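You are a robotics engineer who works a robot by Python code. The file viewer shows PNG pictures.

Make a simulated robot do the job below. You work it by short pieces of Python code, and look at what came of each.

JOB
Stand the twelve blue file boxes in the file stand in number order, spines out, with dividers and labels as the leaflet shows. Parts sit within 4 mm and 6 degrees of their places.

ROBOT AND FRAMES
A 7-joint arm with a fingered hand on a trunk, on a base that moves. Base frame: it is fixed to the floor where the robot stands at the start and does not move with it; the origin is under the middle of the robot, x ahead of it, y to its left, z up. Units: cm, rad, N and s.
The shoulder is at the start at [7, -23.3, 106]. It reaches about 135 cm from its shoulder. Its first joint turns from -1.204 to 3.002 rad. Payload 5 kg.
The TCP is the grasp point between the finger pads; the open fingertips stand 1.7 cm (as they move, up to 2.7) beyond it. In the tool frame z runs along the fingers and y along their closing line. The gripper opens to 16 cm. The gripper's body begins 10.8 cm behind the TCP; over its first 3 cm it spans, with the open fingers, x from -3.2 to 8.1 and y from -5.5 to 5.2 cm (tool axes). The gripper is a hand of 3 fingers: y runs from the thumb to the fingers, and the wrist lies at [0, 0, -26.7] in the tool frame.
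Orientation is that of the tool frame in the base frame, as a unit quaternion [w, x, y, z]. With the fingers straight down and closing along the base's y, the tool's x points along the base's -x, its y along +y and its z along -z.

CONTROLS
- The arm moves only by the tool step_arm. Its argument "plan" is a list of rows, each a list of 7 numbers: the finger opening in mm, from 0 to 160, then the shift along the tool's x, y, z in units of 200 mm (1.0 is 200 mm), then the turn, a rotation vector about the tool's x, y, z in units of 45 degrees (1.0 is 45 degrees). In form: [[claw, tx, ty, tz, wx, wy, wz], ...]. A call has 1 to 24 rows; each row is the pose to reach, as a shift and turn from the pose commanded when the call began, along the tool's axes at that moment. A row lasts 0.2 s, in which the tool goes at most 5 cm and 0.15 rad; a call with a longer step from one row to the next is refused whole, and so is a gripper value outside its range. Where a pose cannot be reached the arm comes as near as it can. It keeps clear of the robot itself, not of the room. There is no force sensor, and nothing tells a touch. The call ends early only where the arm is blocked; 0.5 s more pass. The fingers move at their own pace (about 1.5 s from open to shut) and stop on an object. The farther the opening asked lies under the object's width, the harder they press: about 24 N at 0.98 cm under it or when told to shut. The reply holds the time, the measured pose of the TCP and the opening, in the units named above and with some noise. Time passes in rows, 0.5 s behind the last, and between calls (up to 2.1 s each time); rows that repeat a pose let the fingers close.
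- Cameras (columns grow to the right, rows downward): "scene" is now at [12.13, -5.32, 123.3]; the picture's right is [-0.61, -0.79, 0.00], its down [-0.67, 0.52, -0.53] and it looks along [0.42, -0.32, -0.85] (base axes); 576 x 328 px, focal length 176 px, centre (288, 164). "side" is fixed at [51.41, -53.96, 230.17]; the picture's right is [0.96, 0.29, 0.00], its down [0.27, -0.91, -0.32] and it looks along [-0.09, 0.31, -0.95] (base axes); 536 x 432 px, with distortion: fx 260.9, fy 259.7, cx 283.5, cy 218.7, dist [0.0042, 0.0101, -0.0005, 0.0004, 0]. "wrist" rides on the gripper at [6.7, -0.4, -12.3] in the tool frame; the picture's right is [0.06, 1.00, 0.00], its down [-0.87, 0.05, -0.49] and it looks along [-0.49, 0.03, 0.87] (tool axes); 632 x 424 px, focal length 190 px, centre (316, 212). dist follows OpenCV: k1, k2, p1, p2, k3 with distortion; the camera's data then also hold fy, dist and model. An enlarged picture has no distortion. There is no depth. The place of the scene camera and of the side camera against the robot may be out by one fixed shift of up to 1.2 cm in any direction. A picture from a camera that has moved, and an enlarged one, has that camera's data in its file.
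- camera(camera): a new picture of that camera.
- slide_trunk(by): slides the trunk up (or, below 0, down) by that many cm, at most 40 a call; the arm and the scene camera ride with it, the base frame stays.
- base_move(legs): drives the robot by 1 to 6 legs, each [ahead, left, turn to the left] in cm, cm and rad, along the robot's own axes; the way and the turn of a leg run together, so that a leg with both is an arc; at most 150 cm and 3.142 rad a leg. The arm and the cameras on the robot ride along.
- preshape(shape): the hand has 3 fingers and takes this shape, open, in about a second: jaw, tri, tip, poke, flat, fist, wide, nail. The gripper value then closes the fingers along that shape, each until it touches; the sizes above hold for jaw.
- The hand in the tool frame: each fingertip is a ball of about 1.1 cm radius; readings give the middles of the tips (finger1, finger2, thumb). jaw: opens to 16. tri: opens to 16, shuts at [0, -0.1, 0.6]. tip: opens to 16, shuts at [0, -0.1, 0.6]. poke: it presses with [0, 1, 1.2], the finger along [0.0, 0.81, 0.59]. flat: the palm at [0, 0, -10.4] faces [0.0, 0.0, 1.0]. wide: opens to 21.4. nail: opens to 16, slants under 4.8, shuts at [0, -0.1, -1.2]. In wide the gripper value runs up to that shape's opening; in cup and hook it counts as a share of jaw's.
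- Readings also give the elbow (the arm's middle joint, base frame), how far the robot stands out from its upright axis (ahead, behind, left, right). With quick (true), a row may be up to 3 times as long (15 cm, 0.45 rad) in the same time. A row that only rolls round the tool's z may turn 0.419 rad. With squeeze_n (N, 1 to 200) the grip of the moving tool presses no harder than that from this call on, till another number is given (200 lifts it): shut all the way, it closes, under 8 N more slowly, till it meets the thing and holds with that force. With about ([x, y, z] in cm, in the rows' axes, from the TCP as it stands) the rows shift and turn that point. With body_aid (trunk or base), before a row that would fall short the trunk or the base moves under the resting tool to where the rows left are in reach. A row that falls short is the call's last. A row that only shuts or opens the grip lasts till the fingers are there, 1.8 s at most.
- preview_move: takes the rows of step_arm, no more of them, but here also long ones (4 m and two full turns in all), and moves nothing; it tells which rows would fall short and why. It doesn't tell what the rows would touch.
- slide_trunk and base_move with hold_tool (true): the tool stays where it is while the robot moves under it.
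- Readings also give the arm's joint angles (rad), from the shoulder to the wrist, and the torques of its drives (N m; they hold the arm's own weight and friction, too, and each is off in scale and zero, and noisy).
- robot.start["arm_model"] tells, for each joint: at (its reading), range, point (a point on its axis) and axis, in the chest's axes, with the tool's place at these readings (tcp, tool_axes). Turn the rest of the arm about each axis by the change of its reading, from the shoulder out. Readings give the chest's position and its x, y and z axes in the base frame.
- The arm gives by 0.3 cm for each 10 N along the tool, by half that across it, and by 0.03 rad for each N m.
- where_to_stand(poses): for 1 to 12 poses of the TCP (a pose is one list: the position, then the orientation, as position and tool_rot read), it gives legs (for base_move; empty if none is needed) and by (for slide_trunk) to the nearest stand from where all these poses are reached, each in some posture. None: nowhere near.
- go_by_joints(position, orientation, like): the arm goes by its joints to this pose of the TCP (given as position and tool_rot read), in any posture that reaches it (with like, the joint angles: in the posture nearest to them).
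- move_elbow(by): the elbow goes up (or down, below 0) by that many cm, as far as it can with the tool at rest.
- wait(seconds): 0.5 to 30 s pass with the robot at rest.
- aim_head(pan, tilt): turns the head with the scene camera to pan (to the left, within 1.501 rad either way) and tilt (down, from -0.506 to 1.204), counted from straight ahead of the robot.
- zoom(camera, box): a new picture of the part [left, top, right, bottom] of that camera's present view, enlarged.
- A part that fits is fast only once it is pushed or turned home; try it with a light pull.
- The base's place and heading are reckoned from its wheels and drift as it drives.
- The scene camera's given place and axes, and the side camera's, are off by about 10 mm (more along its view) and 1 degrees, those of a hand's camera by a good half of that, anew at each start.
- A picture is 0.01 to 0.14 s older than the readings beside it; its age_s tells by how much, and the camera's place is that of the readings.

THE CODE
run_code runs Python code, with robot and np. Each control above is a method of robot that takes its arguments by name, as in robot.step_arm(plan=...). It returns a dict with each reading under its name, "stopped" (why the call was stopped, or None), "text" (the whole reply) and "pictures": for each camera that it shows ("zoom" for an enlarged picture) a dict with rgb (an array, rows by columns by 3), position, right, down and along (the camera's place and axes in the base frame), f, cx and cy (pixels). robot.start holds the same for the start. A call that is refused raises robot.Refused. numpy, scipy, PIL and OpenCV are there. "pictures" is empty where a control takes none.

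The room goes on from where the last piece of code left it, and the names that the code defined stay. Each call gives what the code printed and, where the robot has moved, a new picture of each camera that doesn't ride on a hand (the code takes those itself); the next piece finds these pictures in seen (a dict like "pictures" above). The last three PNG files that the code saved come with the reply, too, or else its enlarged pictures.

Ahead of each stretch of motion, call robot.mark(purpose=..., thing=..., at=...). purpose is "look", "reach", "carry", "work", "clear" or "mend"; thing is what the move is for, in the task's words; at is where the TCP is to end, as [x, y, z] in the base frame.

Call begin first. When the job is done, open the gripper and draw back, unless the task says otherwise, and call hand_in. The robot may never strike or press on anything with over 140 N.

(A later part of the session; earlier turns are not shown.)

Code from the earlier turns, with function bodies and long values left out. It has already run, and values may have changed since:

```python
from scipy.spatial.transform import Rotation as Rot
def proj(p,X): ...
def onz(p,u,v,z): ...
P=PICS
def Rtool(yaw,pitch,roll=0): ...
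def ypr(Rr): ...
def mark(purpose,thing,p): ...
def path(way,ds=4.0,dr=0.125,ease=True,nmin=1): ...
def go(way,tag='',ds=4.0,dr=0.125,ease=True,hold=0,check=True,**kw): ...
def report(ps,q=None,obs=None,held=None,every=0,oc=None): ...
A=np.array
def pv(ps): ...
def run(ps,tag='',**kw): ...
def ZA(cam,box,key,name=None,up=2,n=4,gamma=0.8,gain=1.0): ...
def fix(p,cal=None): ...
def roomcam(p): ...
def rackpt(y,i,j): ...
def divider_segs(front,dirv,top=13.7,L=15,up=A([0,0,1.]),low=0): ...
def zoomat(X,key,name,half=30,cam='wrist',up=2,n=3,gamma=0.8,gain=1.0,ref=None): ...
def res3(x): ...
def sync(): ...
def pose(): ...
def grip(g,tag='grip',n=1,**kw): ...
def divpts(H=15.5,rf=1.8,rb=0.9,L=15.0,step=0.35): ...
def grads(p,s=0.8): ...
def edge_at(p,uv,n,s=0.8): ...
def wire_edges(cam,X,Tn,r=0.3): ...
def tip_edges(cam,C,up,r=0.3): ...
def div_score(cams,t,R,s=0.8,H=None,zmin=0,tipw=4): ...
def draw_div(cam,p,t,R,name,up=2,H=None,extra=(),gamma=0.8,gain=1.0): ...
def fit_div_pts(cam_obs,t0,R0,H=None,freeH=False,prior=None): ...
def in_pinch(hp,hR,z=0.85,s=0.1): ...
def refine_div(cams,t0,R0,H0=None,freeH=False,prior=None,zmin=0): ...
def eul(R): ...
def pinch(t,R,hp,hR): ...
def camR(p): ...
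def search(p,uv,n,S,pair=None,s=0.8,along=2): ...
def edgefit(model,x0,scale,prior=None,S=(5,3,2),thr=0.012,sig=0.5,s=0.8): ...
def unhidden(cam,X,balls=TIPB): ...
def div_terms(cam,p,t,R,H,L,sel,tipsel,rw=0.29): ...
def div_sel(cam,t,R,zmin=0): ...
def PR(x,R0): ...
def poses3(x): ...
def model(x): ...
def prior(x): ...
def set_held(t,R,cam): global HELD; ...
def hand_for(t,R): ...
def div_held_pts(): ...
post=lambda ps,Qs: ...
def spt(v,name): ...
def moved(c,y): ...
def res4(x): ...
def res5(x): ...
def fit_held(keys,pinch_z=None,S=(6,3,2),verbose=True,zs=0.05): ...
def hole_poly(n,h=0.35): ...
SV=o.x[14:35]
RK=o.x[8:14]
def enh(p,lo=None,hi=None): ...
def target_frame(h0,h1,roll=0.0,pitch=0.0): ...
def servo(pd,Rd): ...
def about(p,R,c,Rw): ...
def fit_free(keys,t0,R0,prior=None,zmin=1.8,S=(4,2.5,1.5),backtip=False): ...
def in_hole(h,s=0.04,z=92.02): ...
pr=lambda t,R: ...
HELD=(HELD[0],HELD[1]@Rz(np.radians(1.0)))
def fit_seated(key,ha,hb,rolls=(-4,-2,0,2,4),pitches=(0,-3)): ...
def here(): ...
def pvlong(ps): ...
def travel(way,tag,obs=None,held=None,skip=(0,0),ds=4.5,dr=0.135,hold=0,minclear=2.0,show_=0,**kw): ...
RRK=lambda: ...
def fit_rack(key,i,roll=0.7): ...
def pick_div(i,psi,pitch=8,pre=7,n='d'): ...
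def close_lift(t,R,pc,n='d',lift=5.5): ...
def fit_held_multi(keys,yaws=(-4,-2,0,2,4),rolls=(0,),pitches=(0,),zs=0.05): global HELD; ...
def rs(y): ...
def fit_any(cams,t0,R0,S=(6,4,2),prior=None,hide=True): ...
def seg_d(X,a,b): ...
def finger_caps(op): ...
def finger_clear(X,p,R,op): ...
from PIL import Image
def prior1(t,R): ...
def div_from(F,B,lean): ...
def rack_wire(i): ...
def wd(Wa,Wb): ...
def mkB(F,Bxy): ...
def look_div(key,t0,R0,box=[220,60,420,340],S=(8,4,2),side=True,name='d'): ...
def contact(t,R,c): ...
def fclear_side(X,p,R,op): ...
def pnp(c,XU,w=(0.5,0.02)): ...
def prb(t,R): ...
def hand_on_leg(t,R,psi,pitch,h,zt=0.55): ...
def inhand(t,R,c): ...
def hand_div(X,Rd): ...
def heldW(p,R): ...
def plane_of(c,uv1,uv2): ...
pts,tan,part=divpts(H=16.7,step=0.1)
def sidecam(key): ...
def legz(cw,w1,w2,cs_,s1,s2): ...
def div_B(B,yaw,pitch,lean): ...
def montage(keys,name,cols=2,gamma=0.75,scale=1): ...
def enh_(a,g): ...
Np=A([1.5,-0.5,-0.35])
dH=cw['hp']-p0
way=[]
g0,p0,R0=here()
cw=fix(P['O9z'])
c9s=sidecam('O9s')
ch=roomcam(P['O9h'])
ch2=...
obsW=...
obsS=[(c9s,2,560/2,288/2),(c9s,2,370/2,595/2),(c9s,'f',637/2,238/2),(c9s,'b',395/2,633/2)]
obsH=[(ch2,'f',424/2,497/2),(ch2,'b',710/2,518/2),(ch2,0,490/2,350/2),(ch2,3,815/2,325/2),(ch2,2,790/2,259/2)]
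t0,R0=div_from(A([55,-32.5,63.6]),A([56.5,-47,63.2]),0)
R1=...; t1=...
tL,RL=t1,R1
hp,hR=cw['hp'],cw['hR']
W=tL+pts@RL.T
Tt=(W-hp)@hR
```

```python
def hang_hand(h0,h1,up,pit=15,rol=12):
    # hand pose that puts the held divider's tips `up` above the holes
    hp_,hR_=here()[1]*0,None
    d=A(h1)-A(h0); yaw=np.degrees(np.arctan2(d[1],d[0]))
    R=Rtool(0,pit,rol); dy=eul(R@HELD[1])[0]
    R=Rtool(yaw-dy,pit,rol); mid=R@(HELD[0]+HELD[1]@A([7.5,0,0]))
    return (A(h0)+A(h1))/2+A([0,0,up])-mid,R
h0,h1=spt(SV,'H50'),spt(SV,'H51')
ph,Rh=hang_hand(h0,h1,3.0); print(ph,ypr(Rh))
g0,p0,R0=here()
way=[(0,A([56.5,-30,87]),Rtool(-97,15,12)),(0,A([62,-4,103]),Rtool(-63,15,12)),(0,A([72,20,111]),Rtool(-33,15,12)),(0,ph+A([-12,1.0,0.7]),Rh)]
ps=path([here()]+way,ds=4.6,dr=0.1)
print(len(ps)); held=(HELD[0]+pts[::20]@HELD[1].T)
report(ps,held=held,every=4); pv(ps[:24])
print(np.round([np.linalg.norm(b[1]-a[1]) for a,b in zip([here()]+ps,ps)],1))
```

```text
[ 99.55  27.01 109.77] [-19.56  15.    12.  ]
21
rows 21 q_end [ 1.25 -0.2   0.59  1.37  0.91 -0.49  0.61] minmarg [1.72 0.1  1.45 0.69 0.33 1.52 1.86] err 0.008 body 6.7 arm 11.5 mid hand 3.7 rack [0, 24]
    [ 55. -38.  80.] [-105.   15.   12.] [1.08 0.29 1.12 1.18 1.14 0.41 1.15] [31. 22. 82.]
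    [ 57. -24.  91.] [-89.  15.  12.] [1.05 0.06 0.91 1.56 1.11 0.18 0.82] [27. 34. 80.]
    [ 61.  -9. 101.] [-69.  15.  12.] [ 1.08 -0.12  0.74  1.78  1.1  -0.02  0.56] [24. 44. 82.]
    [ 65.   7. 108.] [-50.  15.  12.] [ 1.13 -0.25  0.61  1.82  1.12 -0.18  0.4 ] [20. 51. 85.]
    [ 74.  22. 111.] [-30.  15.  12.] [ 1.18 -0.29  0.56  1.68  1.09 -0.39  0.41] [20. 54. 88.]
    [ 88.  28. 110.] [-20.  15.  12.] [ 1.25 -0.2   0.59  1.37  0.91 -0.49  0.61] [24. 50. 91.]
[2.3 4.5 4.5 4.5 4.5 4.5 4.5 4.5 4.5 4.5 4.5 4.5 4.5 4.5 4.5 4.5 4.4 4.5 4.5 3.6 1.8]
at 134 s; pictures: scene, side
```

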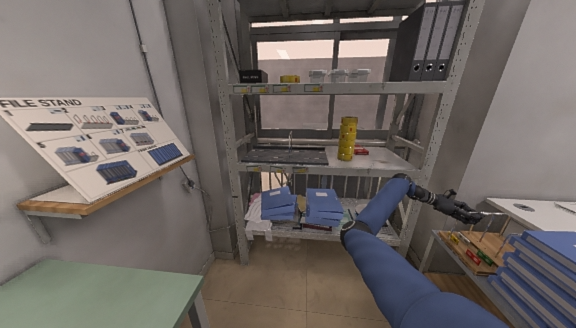

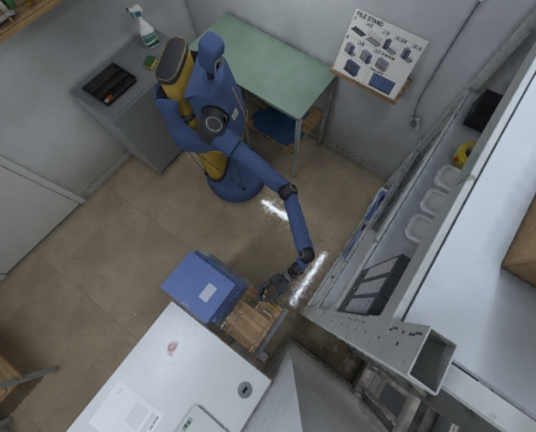

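```python
def smooth(way,n=None,ramp=4,vmax=4.6,wmax=0.13):
    d=[way[0]]+path(way,ds=0.25,dr=0.007,ease=False)
    s=np.r_[0,np.cumsum([max(np.linalg.norm(b[1]-a[1])/vmax,np.linalg.norm(Rot.from_matrix(a[2].T@b[2]).as_rotvec())/wmax) for a,b in zip(d,d[1:])])]
    if n is None: n=max(2,int(np.ceil(s[-1]+ramp-1))+0)
    while True:
        k=np.arange(n)+0.5; v=np.minimum(1,np.minimum(k+0.0,n-k)/ramp+0.5/ramp)
        if s[-1]/v.sum()<=1.0: break
        n+=1
    c=np.cumsum(v)/v.sum()*s[-1]
    return [d[min(len(d)-1,int(np.argmin(abs(s-x))))] for x in c]
ps=smooth([here()]+way,ramp=5); print(len(ps),np.round([np.linalg.norm(b[1]-a[1]) for a,b in zip([here()]+ps,ps)],1))
print(pv(ps[:24]))
if len(ps)<=24:
    mark('carry','divider',ps[-1][1])
    r=run(ps,'carry2',squeeze_n=14)
    ZA('wrist',[170,100,450,400],'Q1z',None); cz=fix(P['Q1z'])
    draw_div(cz,P['Q1z'],cz['hp']+cz['hR']@HELD[0],cz['hR']@HELD[1],'dw.png')
```

```text
24 [1.  1.7 2.5 3.7 4.5 4.5 4.2 4.5 4.5 4.5 4.5 4.5 4.5 4.5 4.5 4.5 4.2 4.5 4.5 4.5 3.7 2.5 1.7 1. ]
every row is in reach
carry2 t 139.0 stop None room [ 87.56  27.91 110.41] ypr [-19.99  15.02  11.79] open 0.0 q [ 1.22 -0.15  0.5   1.37  0.96 -0.54  0.66] el [25. 48. 90.] zc 105.67
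   model [ 1.24 -0.19  0.59  1.37  0.91 -0.49  0.62]
at 139 s; pictures: scene, side, dw.png
```

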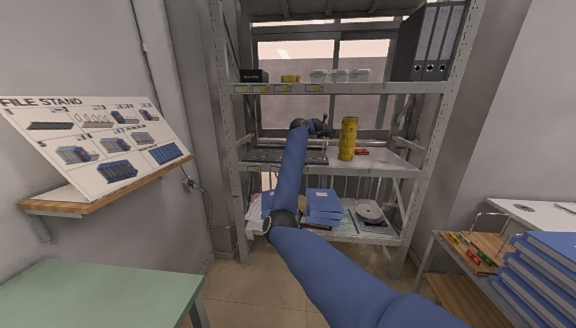

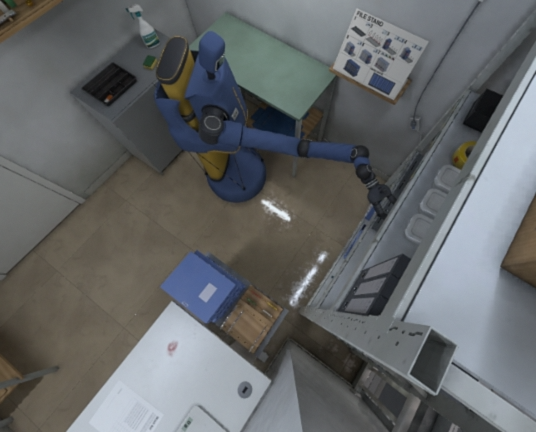

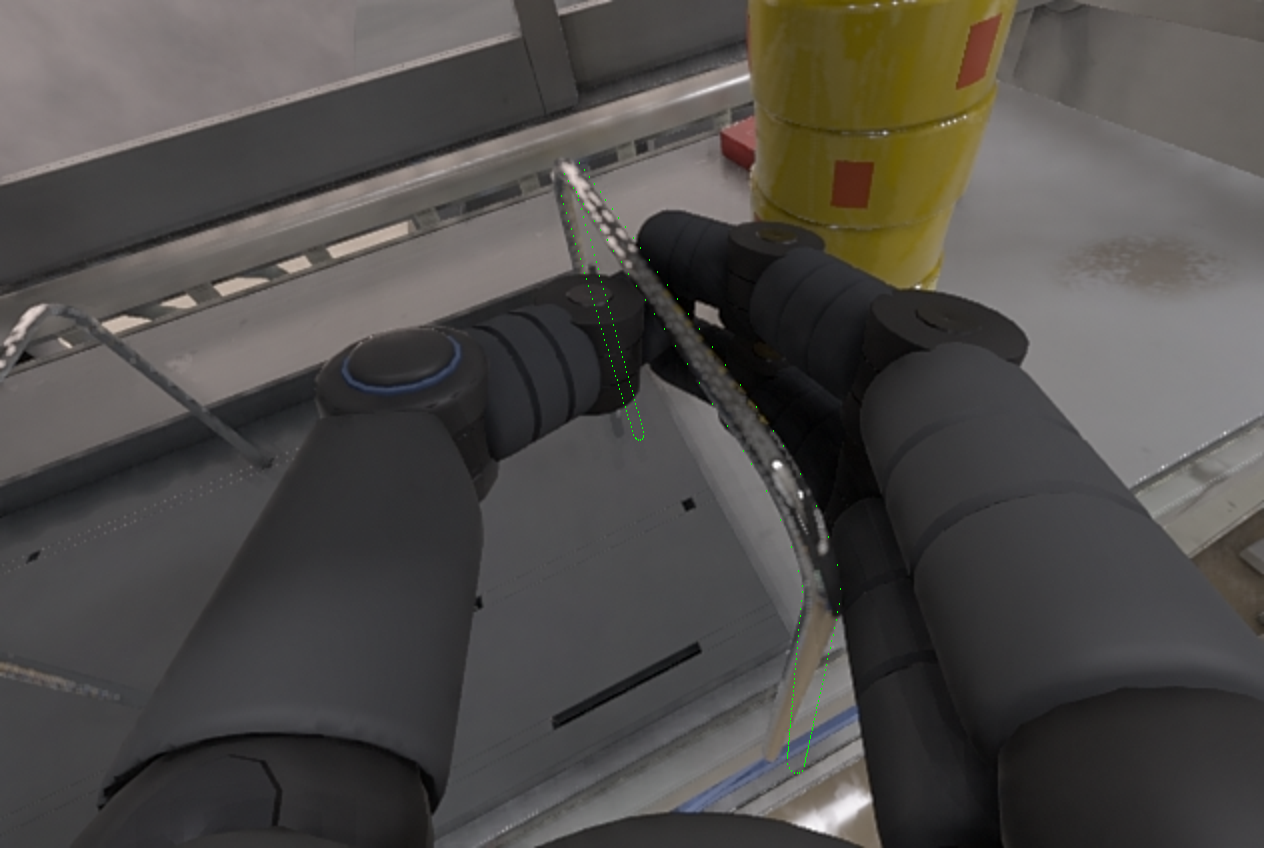

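```python
ZA('wrist',[170,100,450,400],'Q2z','q2.png',gamma=0.6); cz=fix(P['Q2z'])
ZA('wrist',[280,225,360,305],'Q2b','q2b.png',gamma=0.6,gain=1.3,n=6)
ZA('scene',[285,108,365,172],'Q2h','q2h.png',gamma=0.7)
print(cz['hp'],ypr(cz['hR']))
for k in ('H50','H51','H40','H41','H30','H31'): print(k,np.round(A(proj(cz,spt(SV,k))).ravel()[:2]*2,1))
```

```text
[ 87.57  28.04 110.35] [-19.97  15.12  11.83]
H50 [687.1 500.6]
H51 [600.7 330.1]
H40 [474.5 601.1]
H41 [442.1 393. ]
H30 [226.3 718.4]
H31 [264.8 463.3]
at 139 s; pictures: q2.png, q2b.png, q2h.png
```

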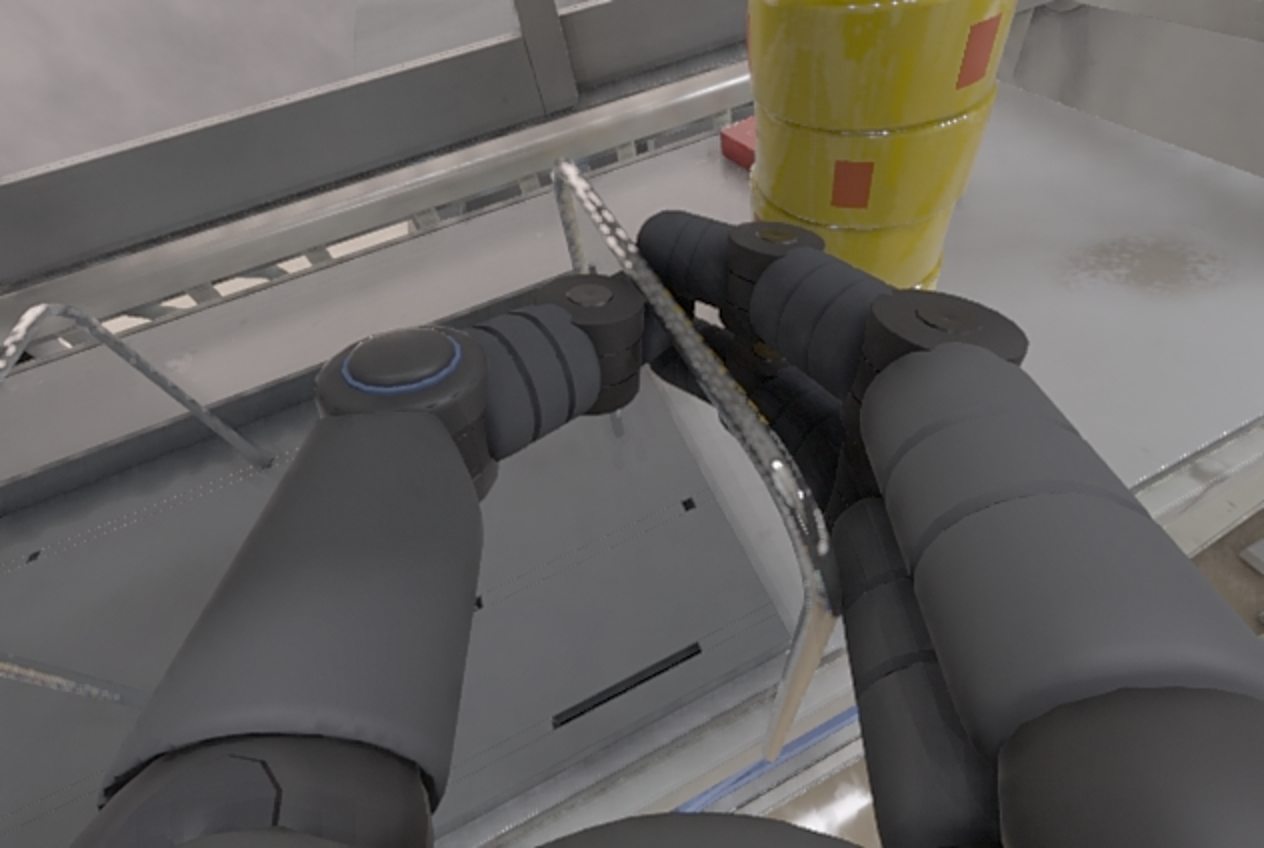

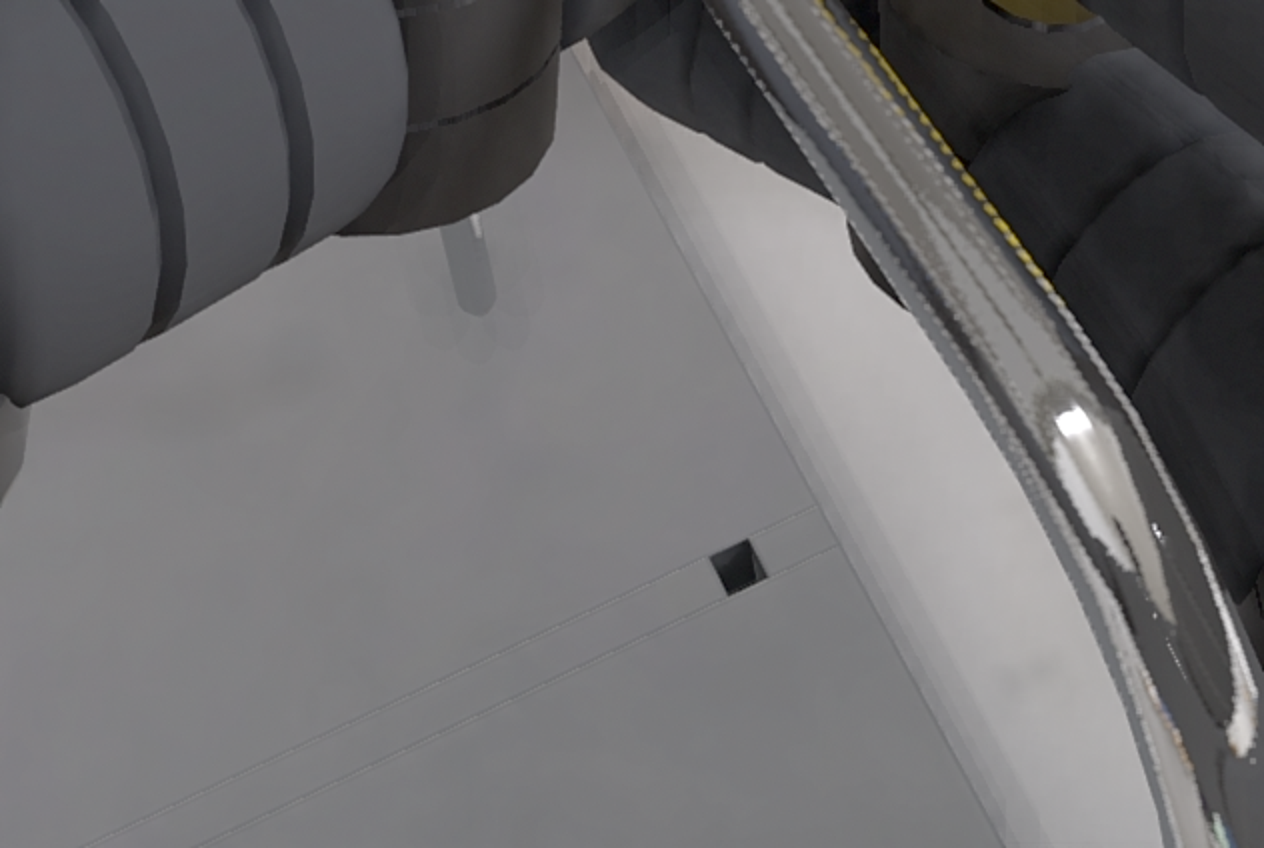

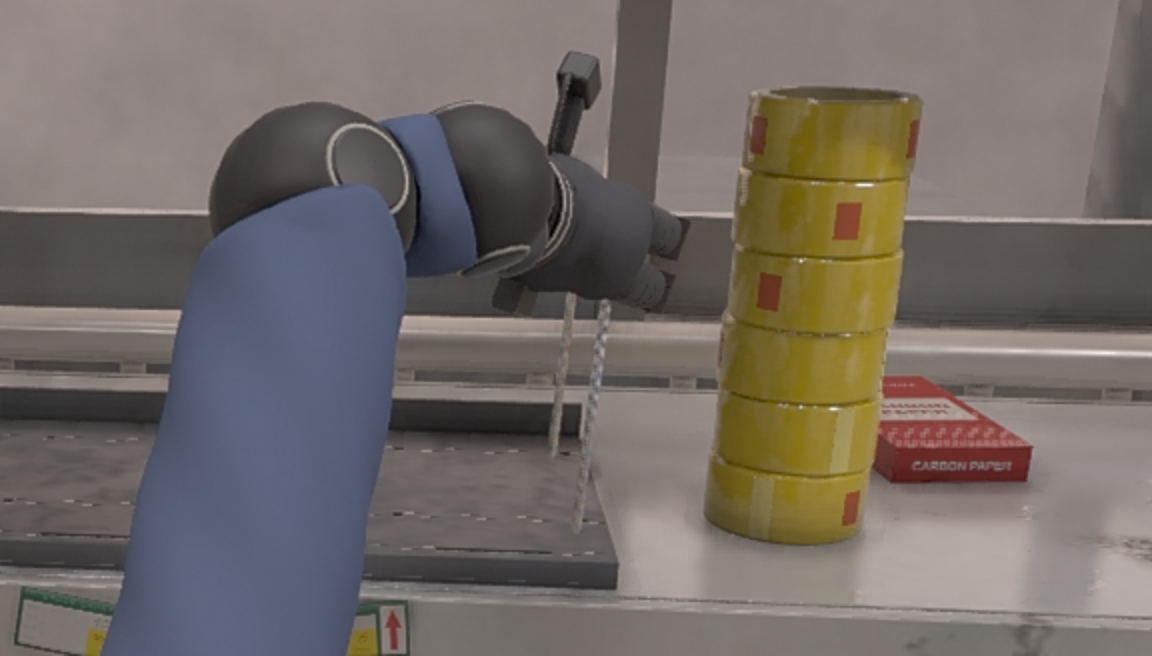

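```python
cb=fix(P['Q2b'])
obsW=[(cz,'f',772/2,750/2),(cz,0,798/2,680/2),(cz,2,740/2,422/2),(cz,2,600/2,213/2),(cz,3,573/2,240/2),(cb,'b',475/2,293/2)]
t0,R0=cz['hp']+cz['hR']@HELD[0],cz['hR']@HELD[1]
t1,R1,H1,o=fit_div_pts(obsW,t0,R0); print(np.round(t1,2),eul(R1),np.round(t1+R1@A([15,0,0]),2),np.round(o.fun,1),ypr(R1.T@cz['hR']))
set_held(t1,R1,cz)
X50=onz(cb,738.5/2,567.5/2,92.02); print('H50 seen',X50,spt(SV,'H50'))
dS5=X50-spt(SV,'H50'); h0,h1=spt(SV,'H50')+dS5,spt(SV,'H51')+dS5
dH=cz['hp']-here()[1]; dRH=cz['hR']@here()[2].T
ph,Rh=hang_hand(h0,h1,1.6); print(ph,ypr(Rh),dH)
way=[(0,(here()[1]+ph-dH)/2+A([0,0,0.6]),here()[2]),(0,ph-dH,Rh)]
ps=smooth([here()]+way,ramp=4,vmax=2.0)
print(len(ps)); report(ps,held=(HELD[0]+pts[::20]@HELD[1].T))
mark('carry','divider',ps[-1][1])
r=run(ps,'hover2',squeeze_n=14)
```

```text
[80.18 29.02 95.17] [ 1.87 -0.78  2.69] [95.17 29.51 95.37] [ 0.2  1.5 -0.1  0.5  2.6 -2.7 -0.1  0.1 -1.4  0.2  0.2  0.2 -0.2  0.1 -0.2  0.1  0. ] [-22.61  14.83   8.94]
H50 seen [91.3  27.44 92.02] [91.55 27.43 92.02]
[ 98.61  26.28 108.69] [-21.05  15.    12.  ] [ 0.02  0.03 -0.12]
9
rows 9 q_end [ 1.33 -0.02  0.56  0.98  0.81 -0.4   0.89] minmarg [1.64 0.26 2.   0.94 0.52 1.46 2.11] err 0.002 body 9.0 arm 12.6 up hand 2.1 mid [8, 8]
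hover2 t 141.0 stop None room [ 98.73  26.18 108.76] ypr [-20.85  15.15  12.02] open 0.0 q [ 1.33 -0.02  0.56  0.99  0.81 -0.41  0.88] el [30. 42. 96.] zc 105.82
   model [ 1.33 -0.02  0.56  0.98  0.81 -0.4   0.89]
at 141 s; pictures: scene, side
```

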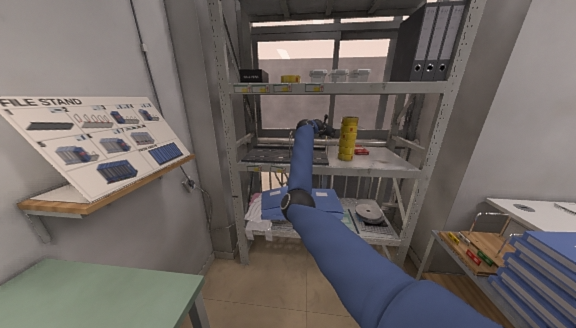

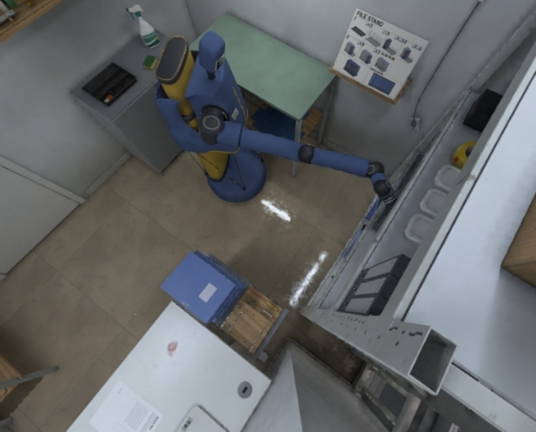

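```python
ZA('wrist',[170,100,450,400],'Q3z',None,gamma=0.6); cz=fix(P['Q3z'])
ZA('wrist',[295,235,345,285],'Q3b','q3b.png',gamma=0.6,gain=1.3,n=6)
ZA('wrist',[325,320,385,385],'Q3f','q3f.png',gamma=0.6,gain=1.3,n=6)
draw_div(cz,P['Q3z'],cz['hp']+cz['hR']@HELD[0],cz['hR']@HELD[1],'dw.png',gamma=0.6)
print(cz['hp'],ypr(cz['hR']))
for X in (h0,h1): print(np.round(A(proj(cz,X)).ravel()[:2]*2,1))
```

```text
[ 98.86  26.23 108.81] [-20.86  15.09  12.04]
[772.8 764.5]
[626.2 452.4]
at 141 s; pictures: q3b.png, q3f.png, dw.png
```

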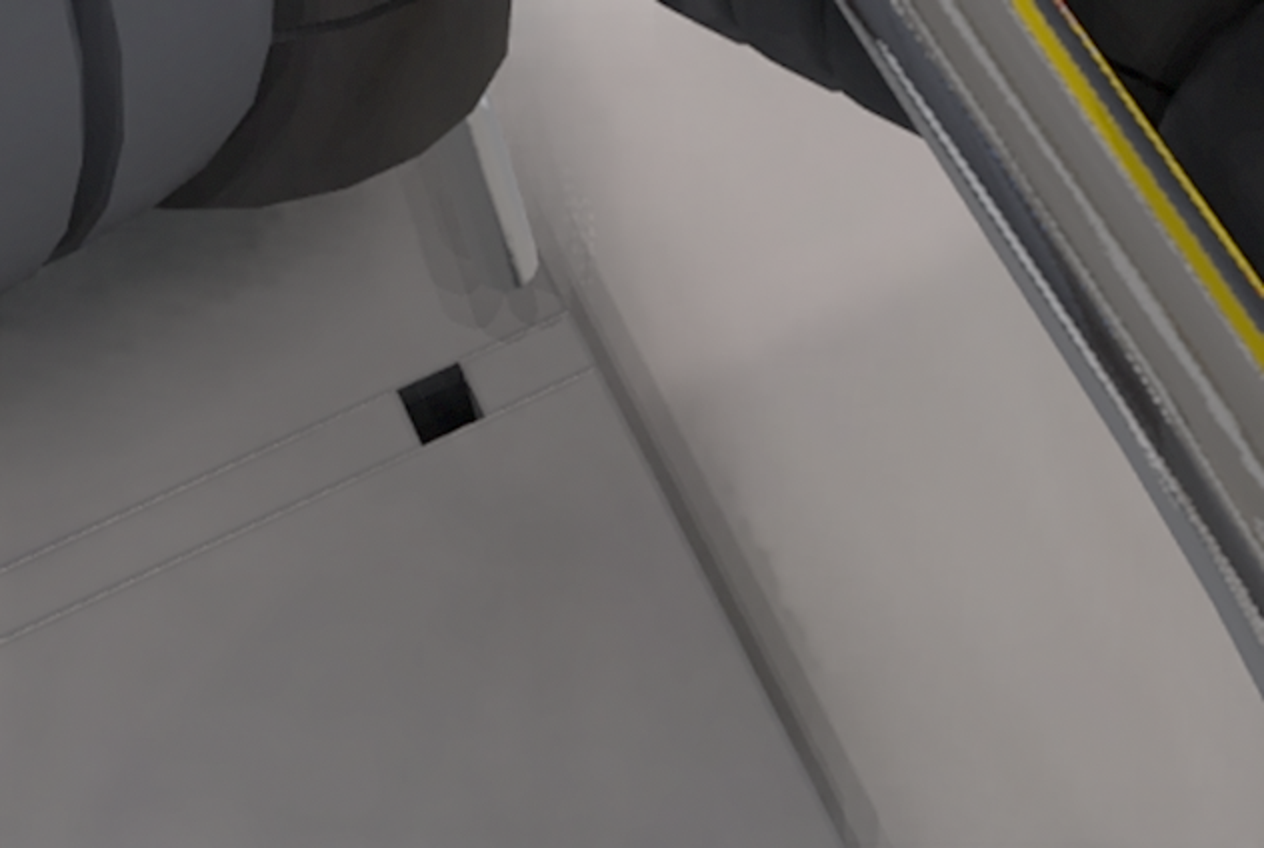

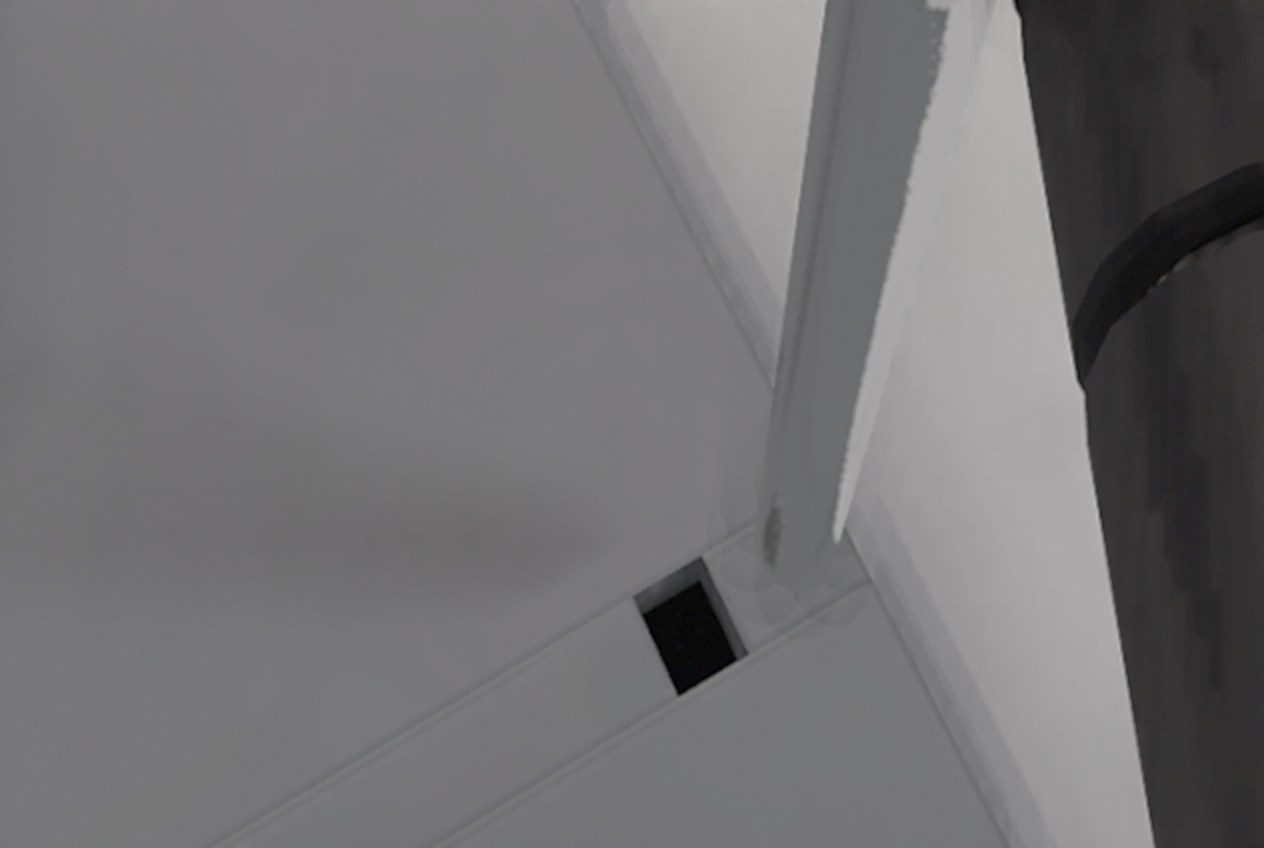

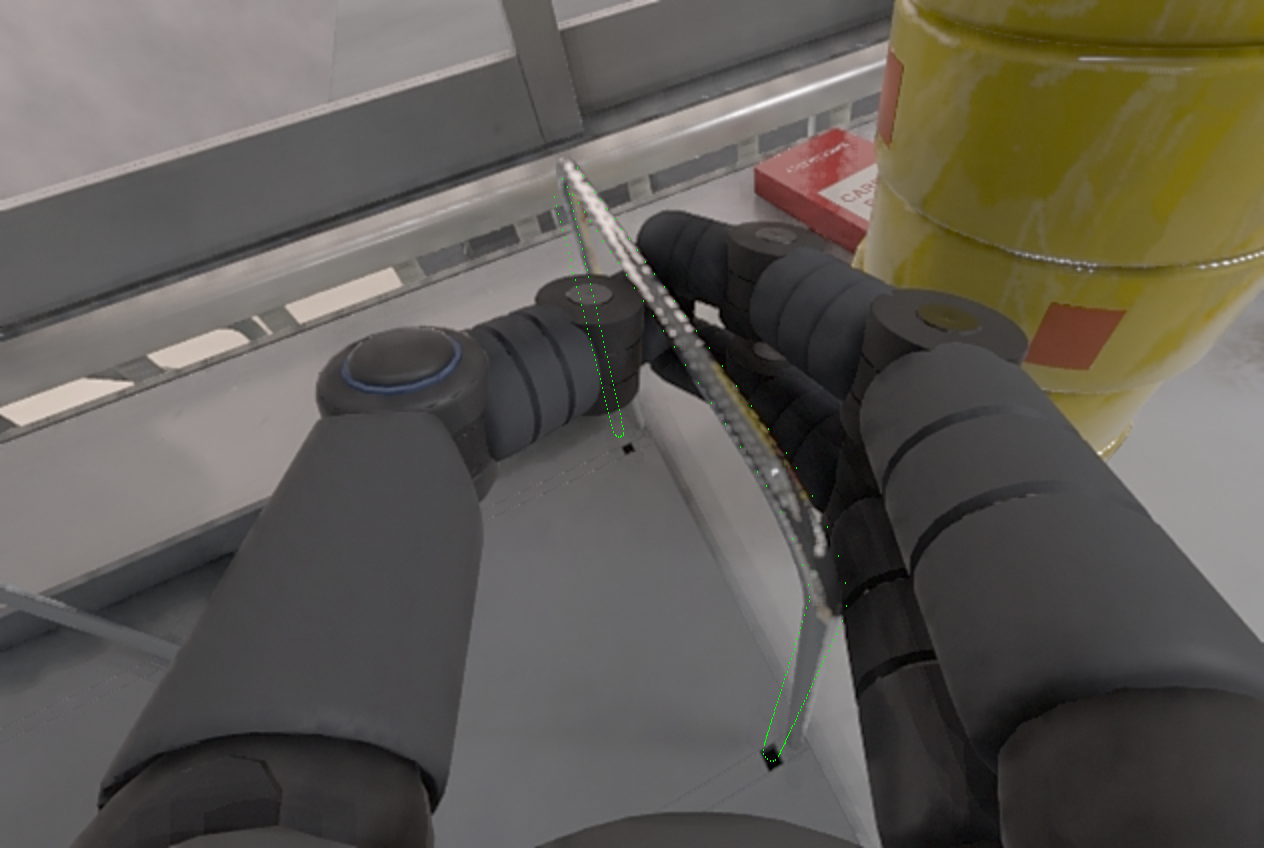

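```python
ks=[]
for n,w in enumerate([0.5,0.6,0.7]):
    r=robot.wait(seconds=w); 
    ZA('wrist',[335,330,385,380],'Q4f%d'%n,None,n=2); ZA('wrist',[300,238,340,278],'Q4b%d'%n,None,n=2); ks+=['Q4b%d'%n,'Q4f%d'%n]; print(r['time_s'])
montage(ks[0::2]+ks[1::2],'mont.png',cols=3,gamma=0.5)
```

```text
141.5
142.1
142.8
at 143 s; pictures: scene, side, mont.png
```

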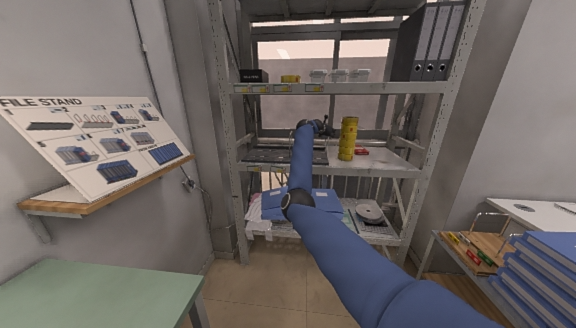

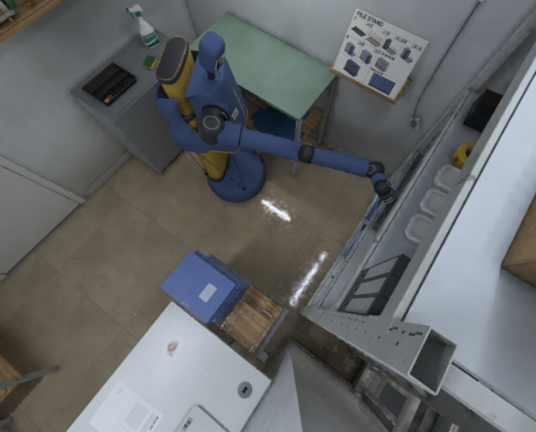

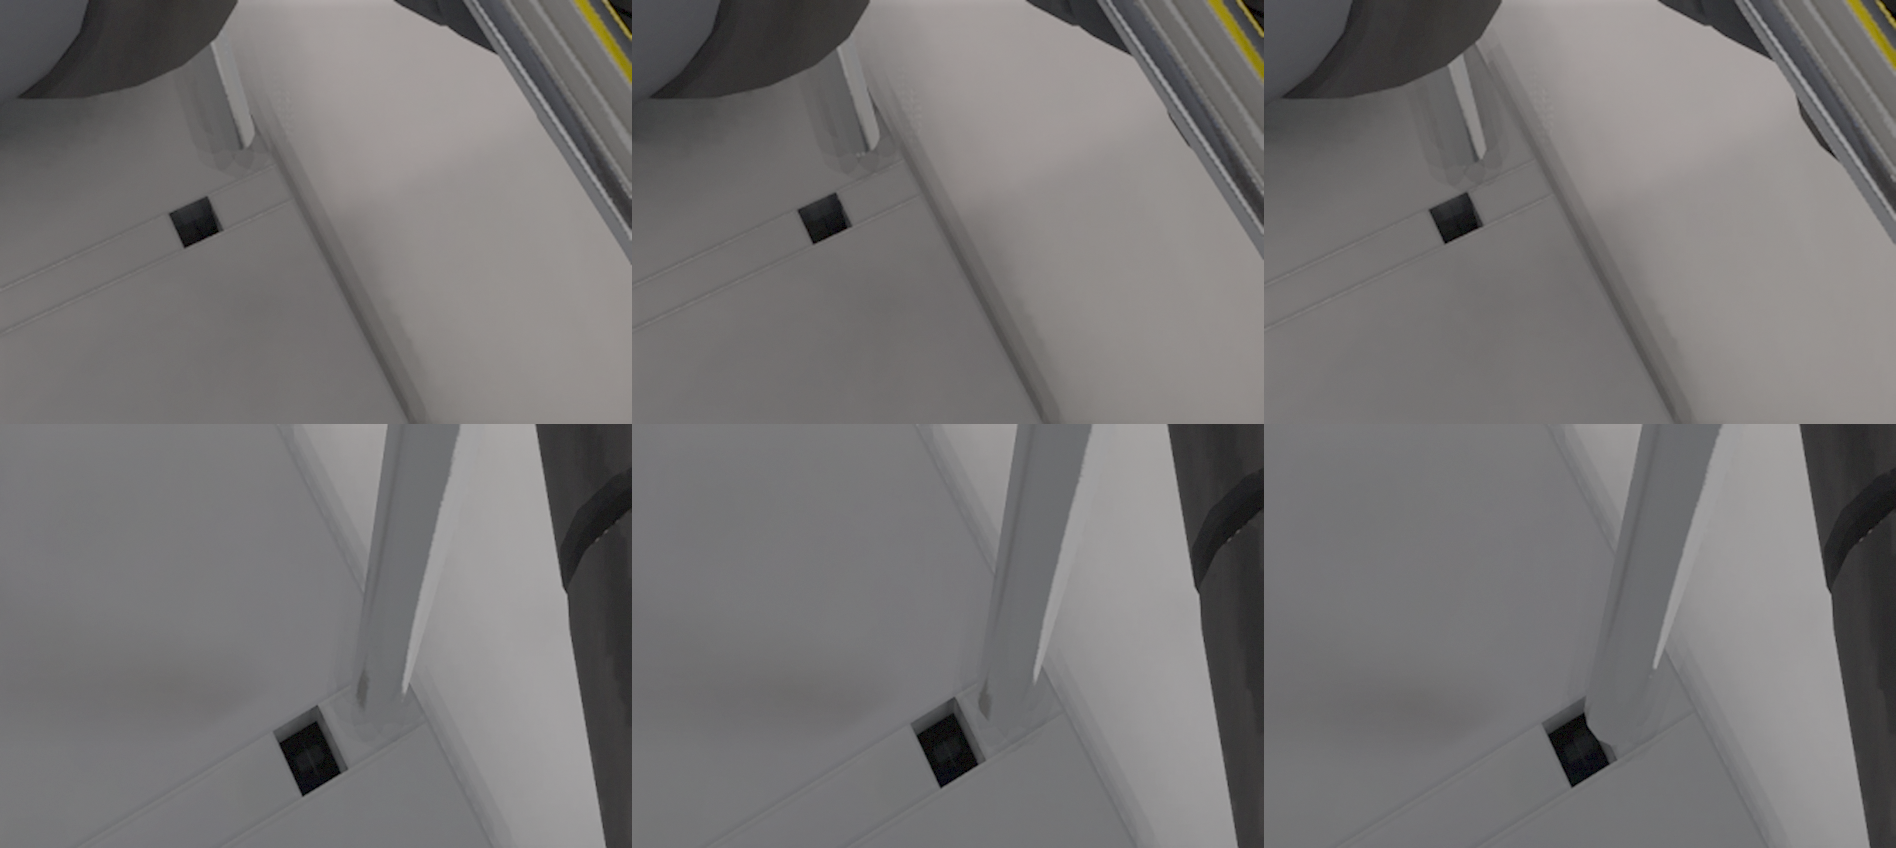

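```python
ks=[]
for n,w in enumerate([6,0.7,0.7,0.7]):
    r=robot.wait(seconds=w); 
    ZA('wrist',[335,330,385,380],'Q5f%d'%n,None,n=1); ZA('wrist',[300,238,340,278],'Q5b%d'%n,None,n=1); ks+=['Q5b%d'%n,'Q5f%d'%n]; print(r['time_s'],P['Q5f%d'%n].get('age_s'))
montage(ks[0::2]+ks[1::2],'mont.png',cols=4,gamma=0.5,scale=0.75)
```

```text
148.8 0.091
149.5 0.088
150.2 0.085
150.9 0.082
at 151 s; pictures: scene, side, mont.png
```

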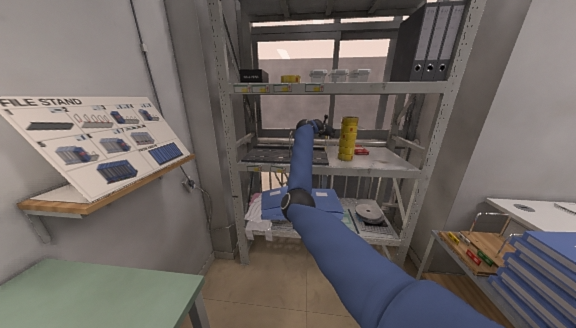

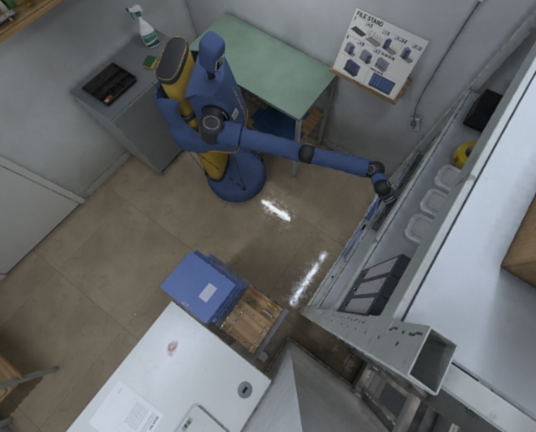

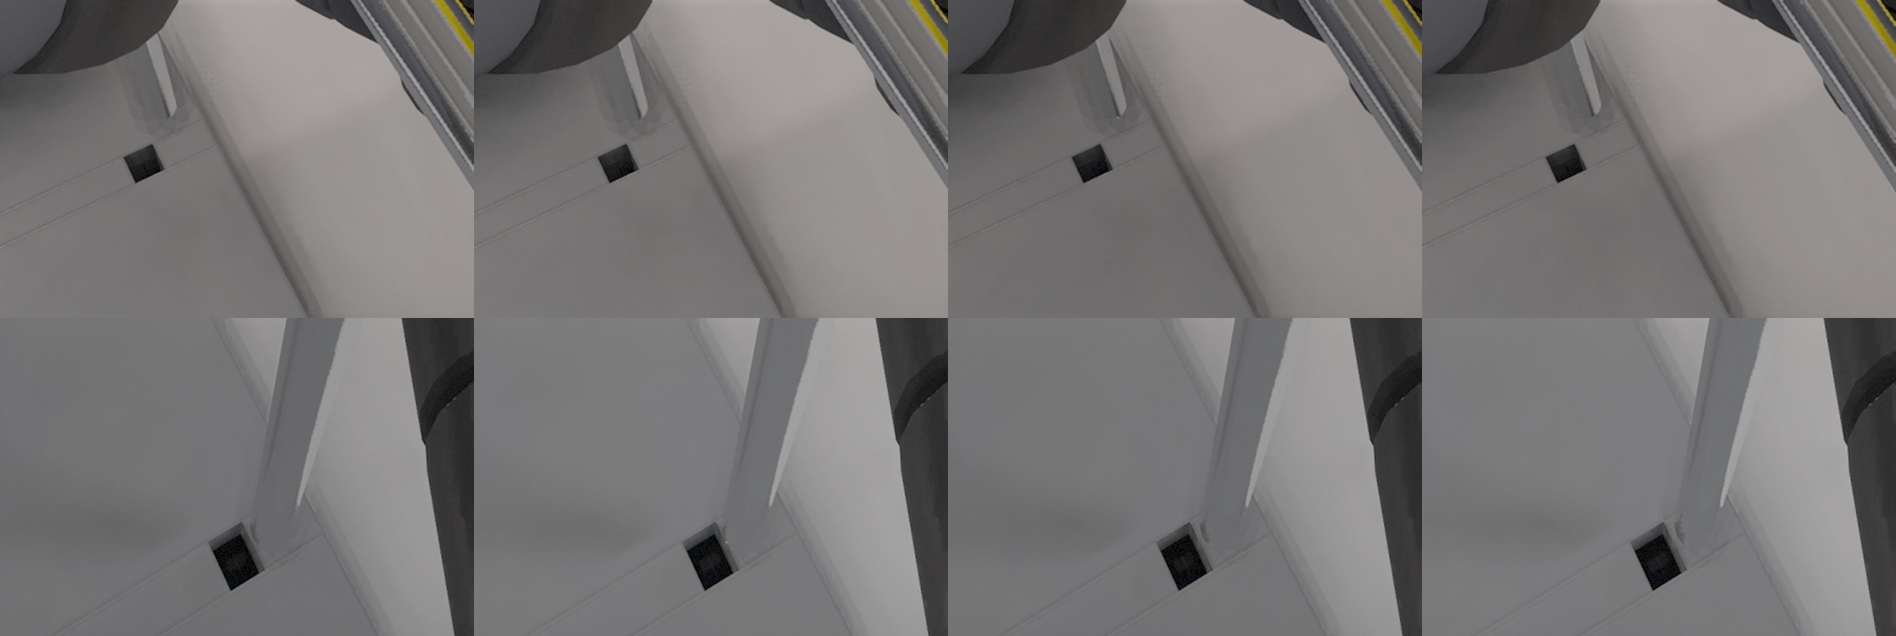

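```python
def contrast(key,name,lo=None,hi=None,up=2,marks=()):
    a=A(P[key]['rgb'],float); g=a.mean(2)
    lo=np.percentile(g,12) if lo is None else lo; hi=np.percentile(g,75) if hi is None else hi
    b=np.clip((a-lo)/(hi-lo),0,1)*255
    im=Image.fromarray(b.astype(np.uint8)).resize((a.shape[1]*up,a.shape[0]*up),Image.BICUBIC)
    from PIL import ImageDraw
    d=ImageDraw.Draw(im)
    for u,v,col in marks: d.line([(u*up-6,v*up),(u*up+6,v*up)],fill=col); d.line([(u*up,v*up-6),(u*up,v*up+6)],fill=col)
    im.save(name)
ZA('wrist',[340,340,380,375],'Q6f',None,n=10); ZA('wrist',[302,240,332,268],'Q6b',None,n=10); ZA('wrist',[170,100,450,400],'Q6z','q6z.png',gamma=0.6)
contrast('Q6f','q6f.png'); contrast('Q6b','q6b.png')
```

```text
at 151 s; pictures: q6z.png, q6f.png, q6b.png
```

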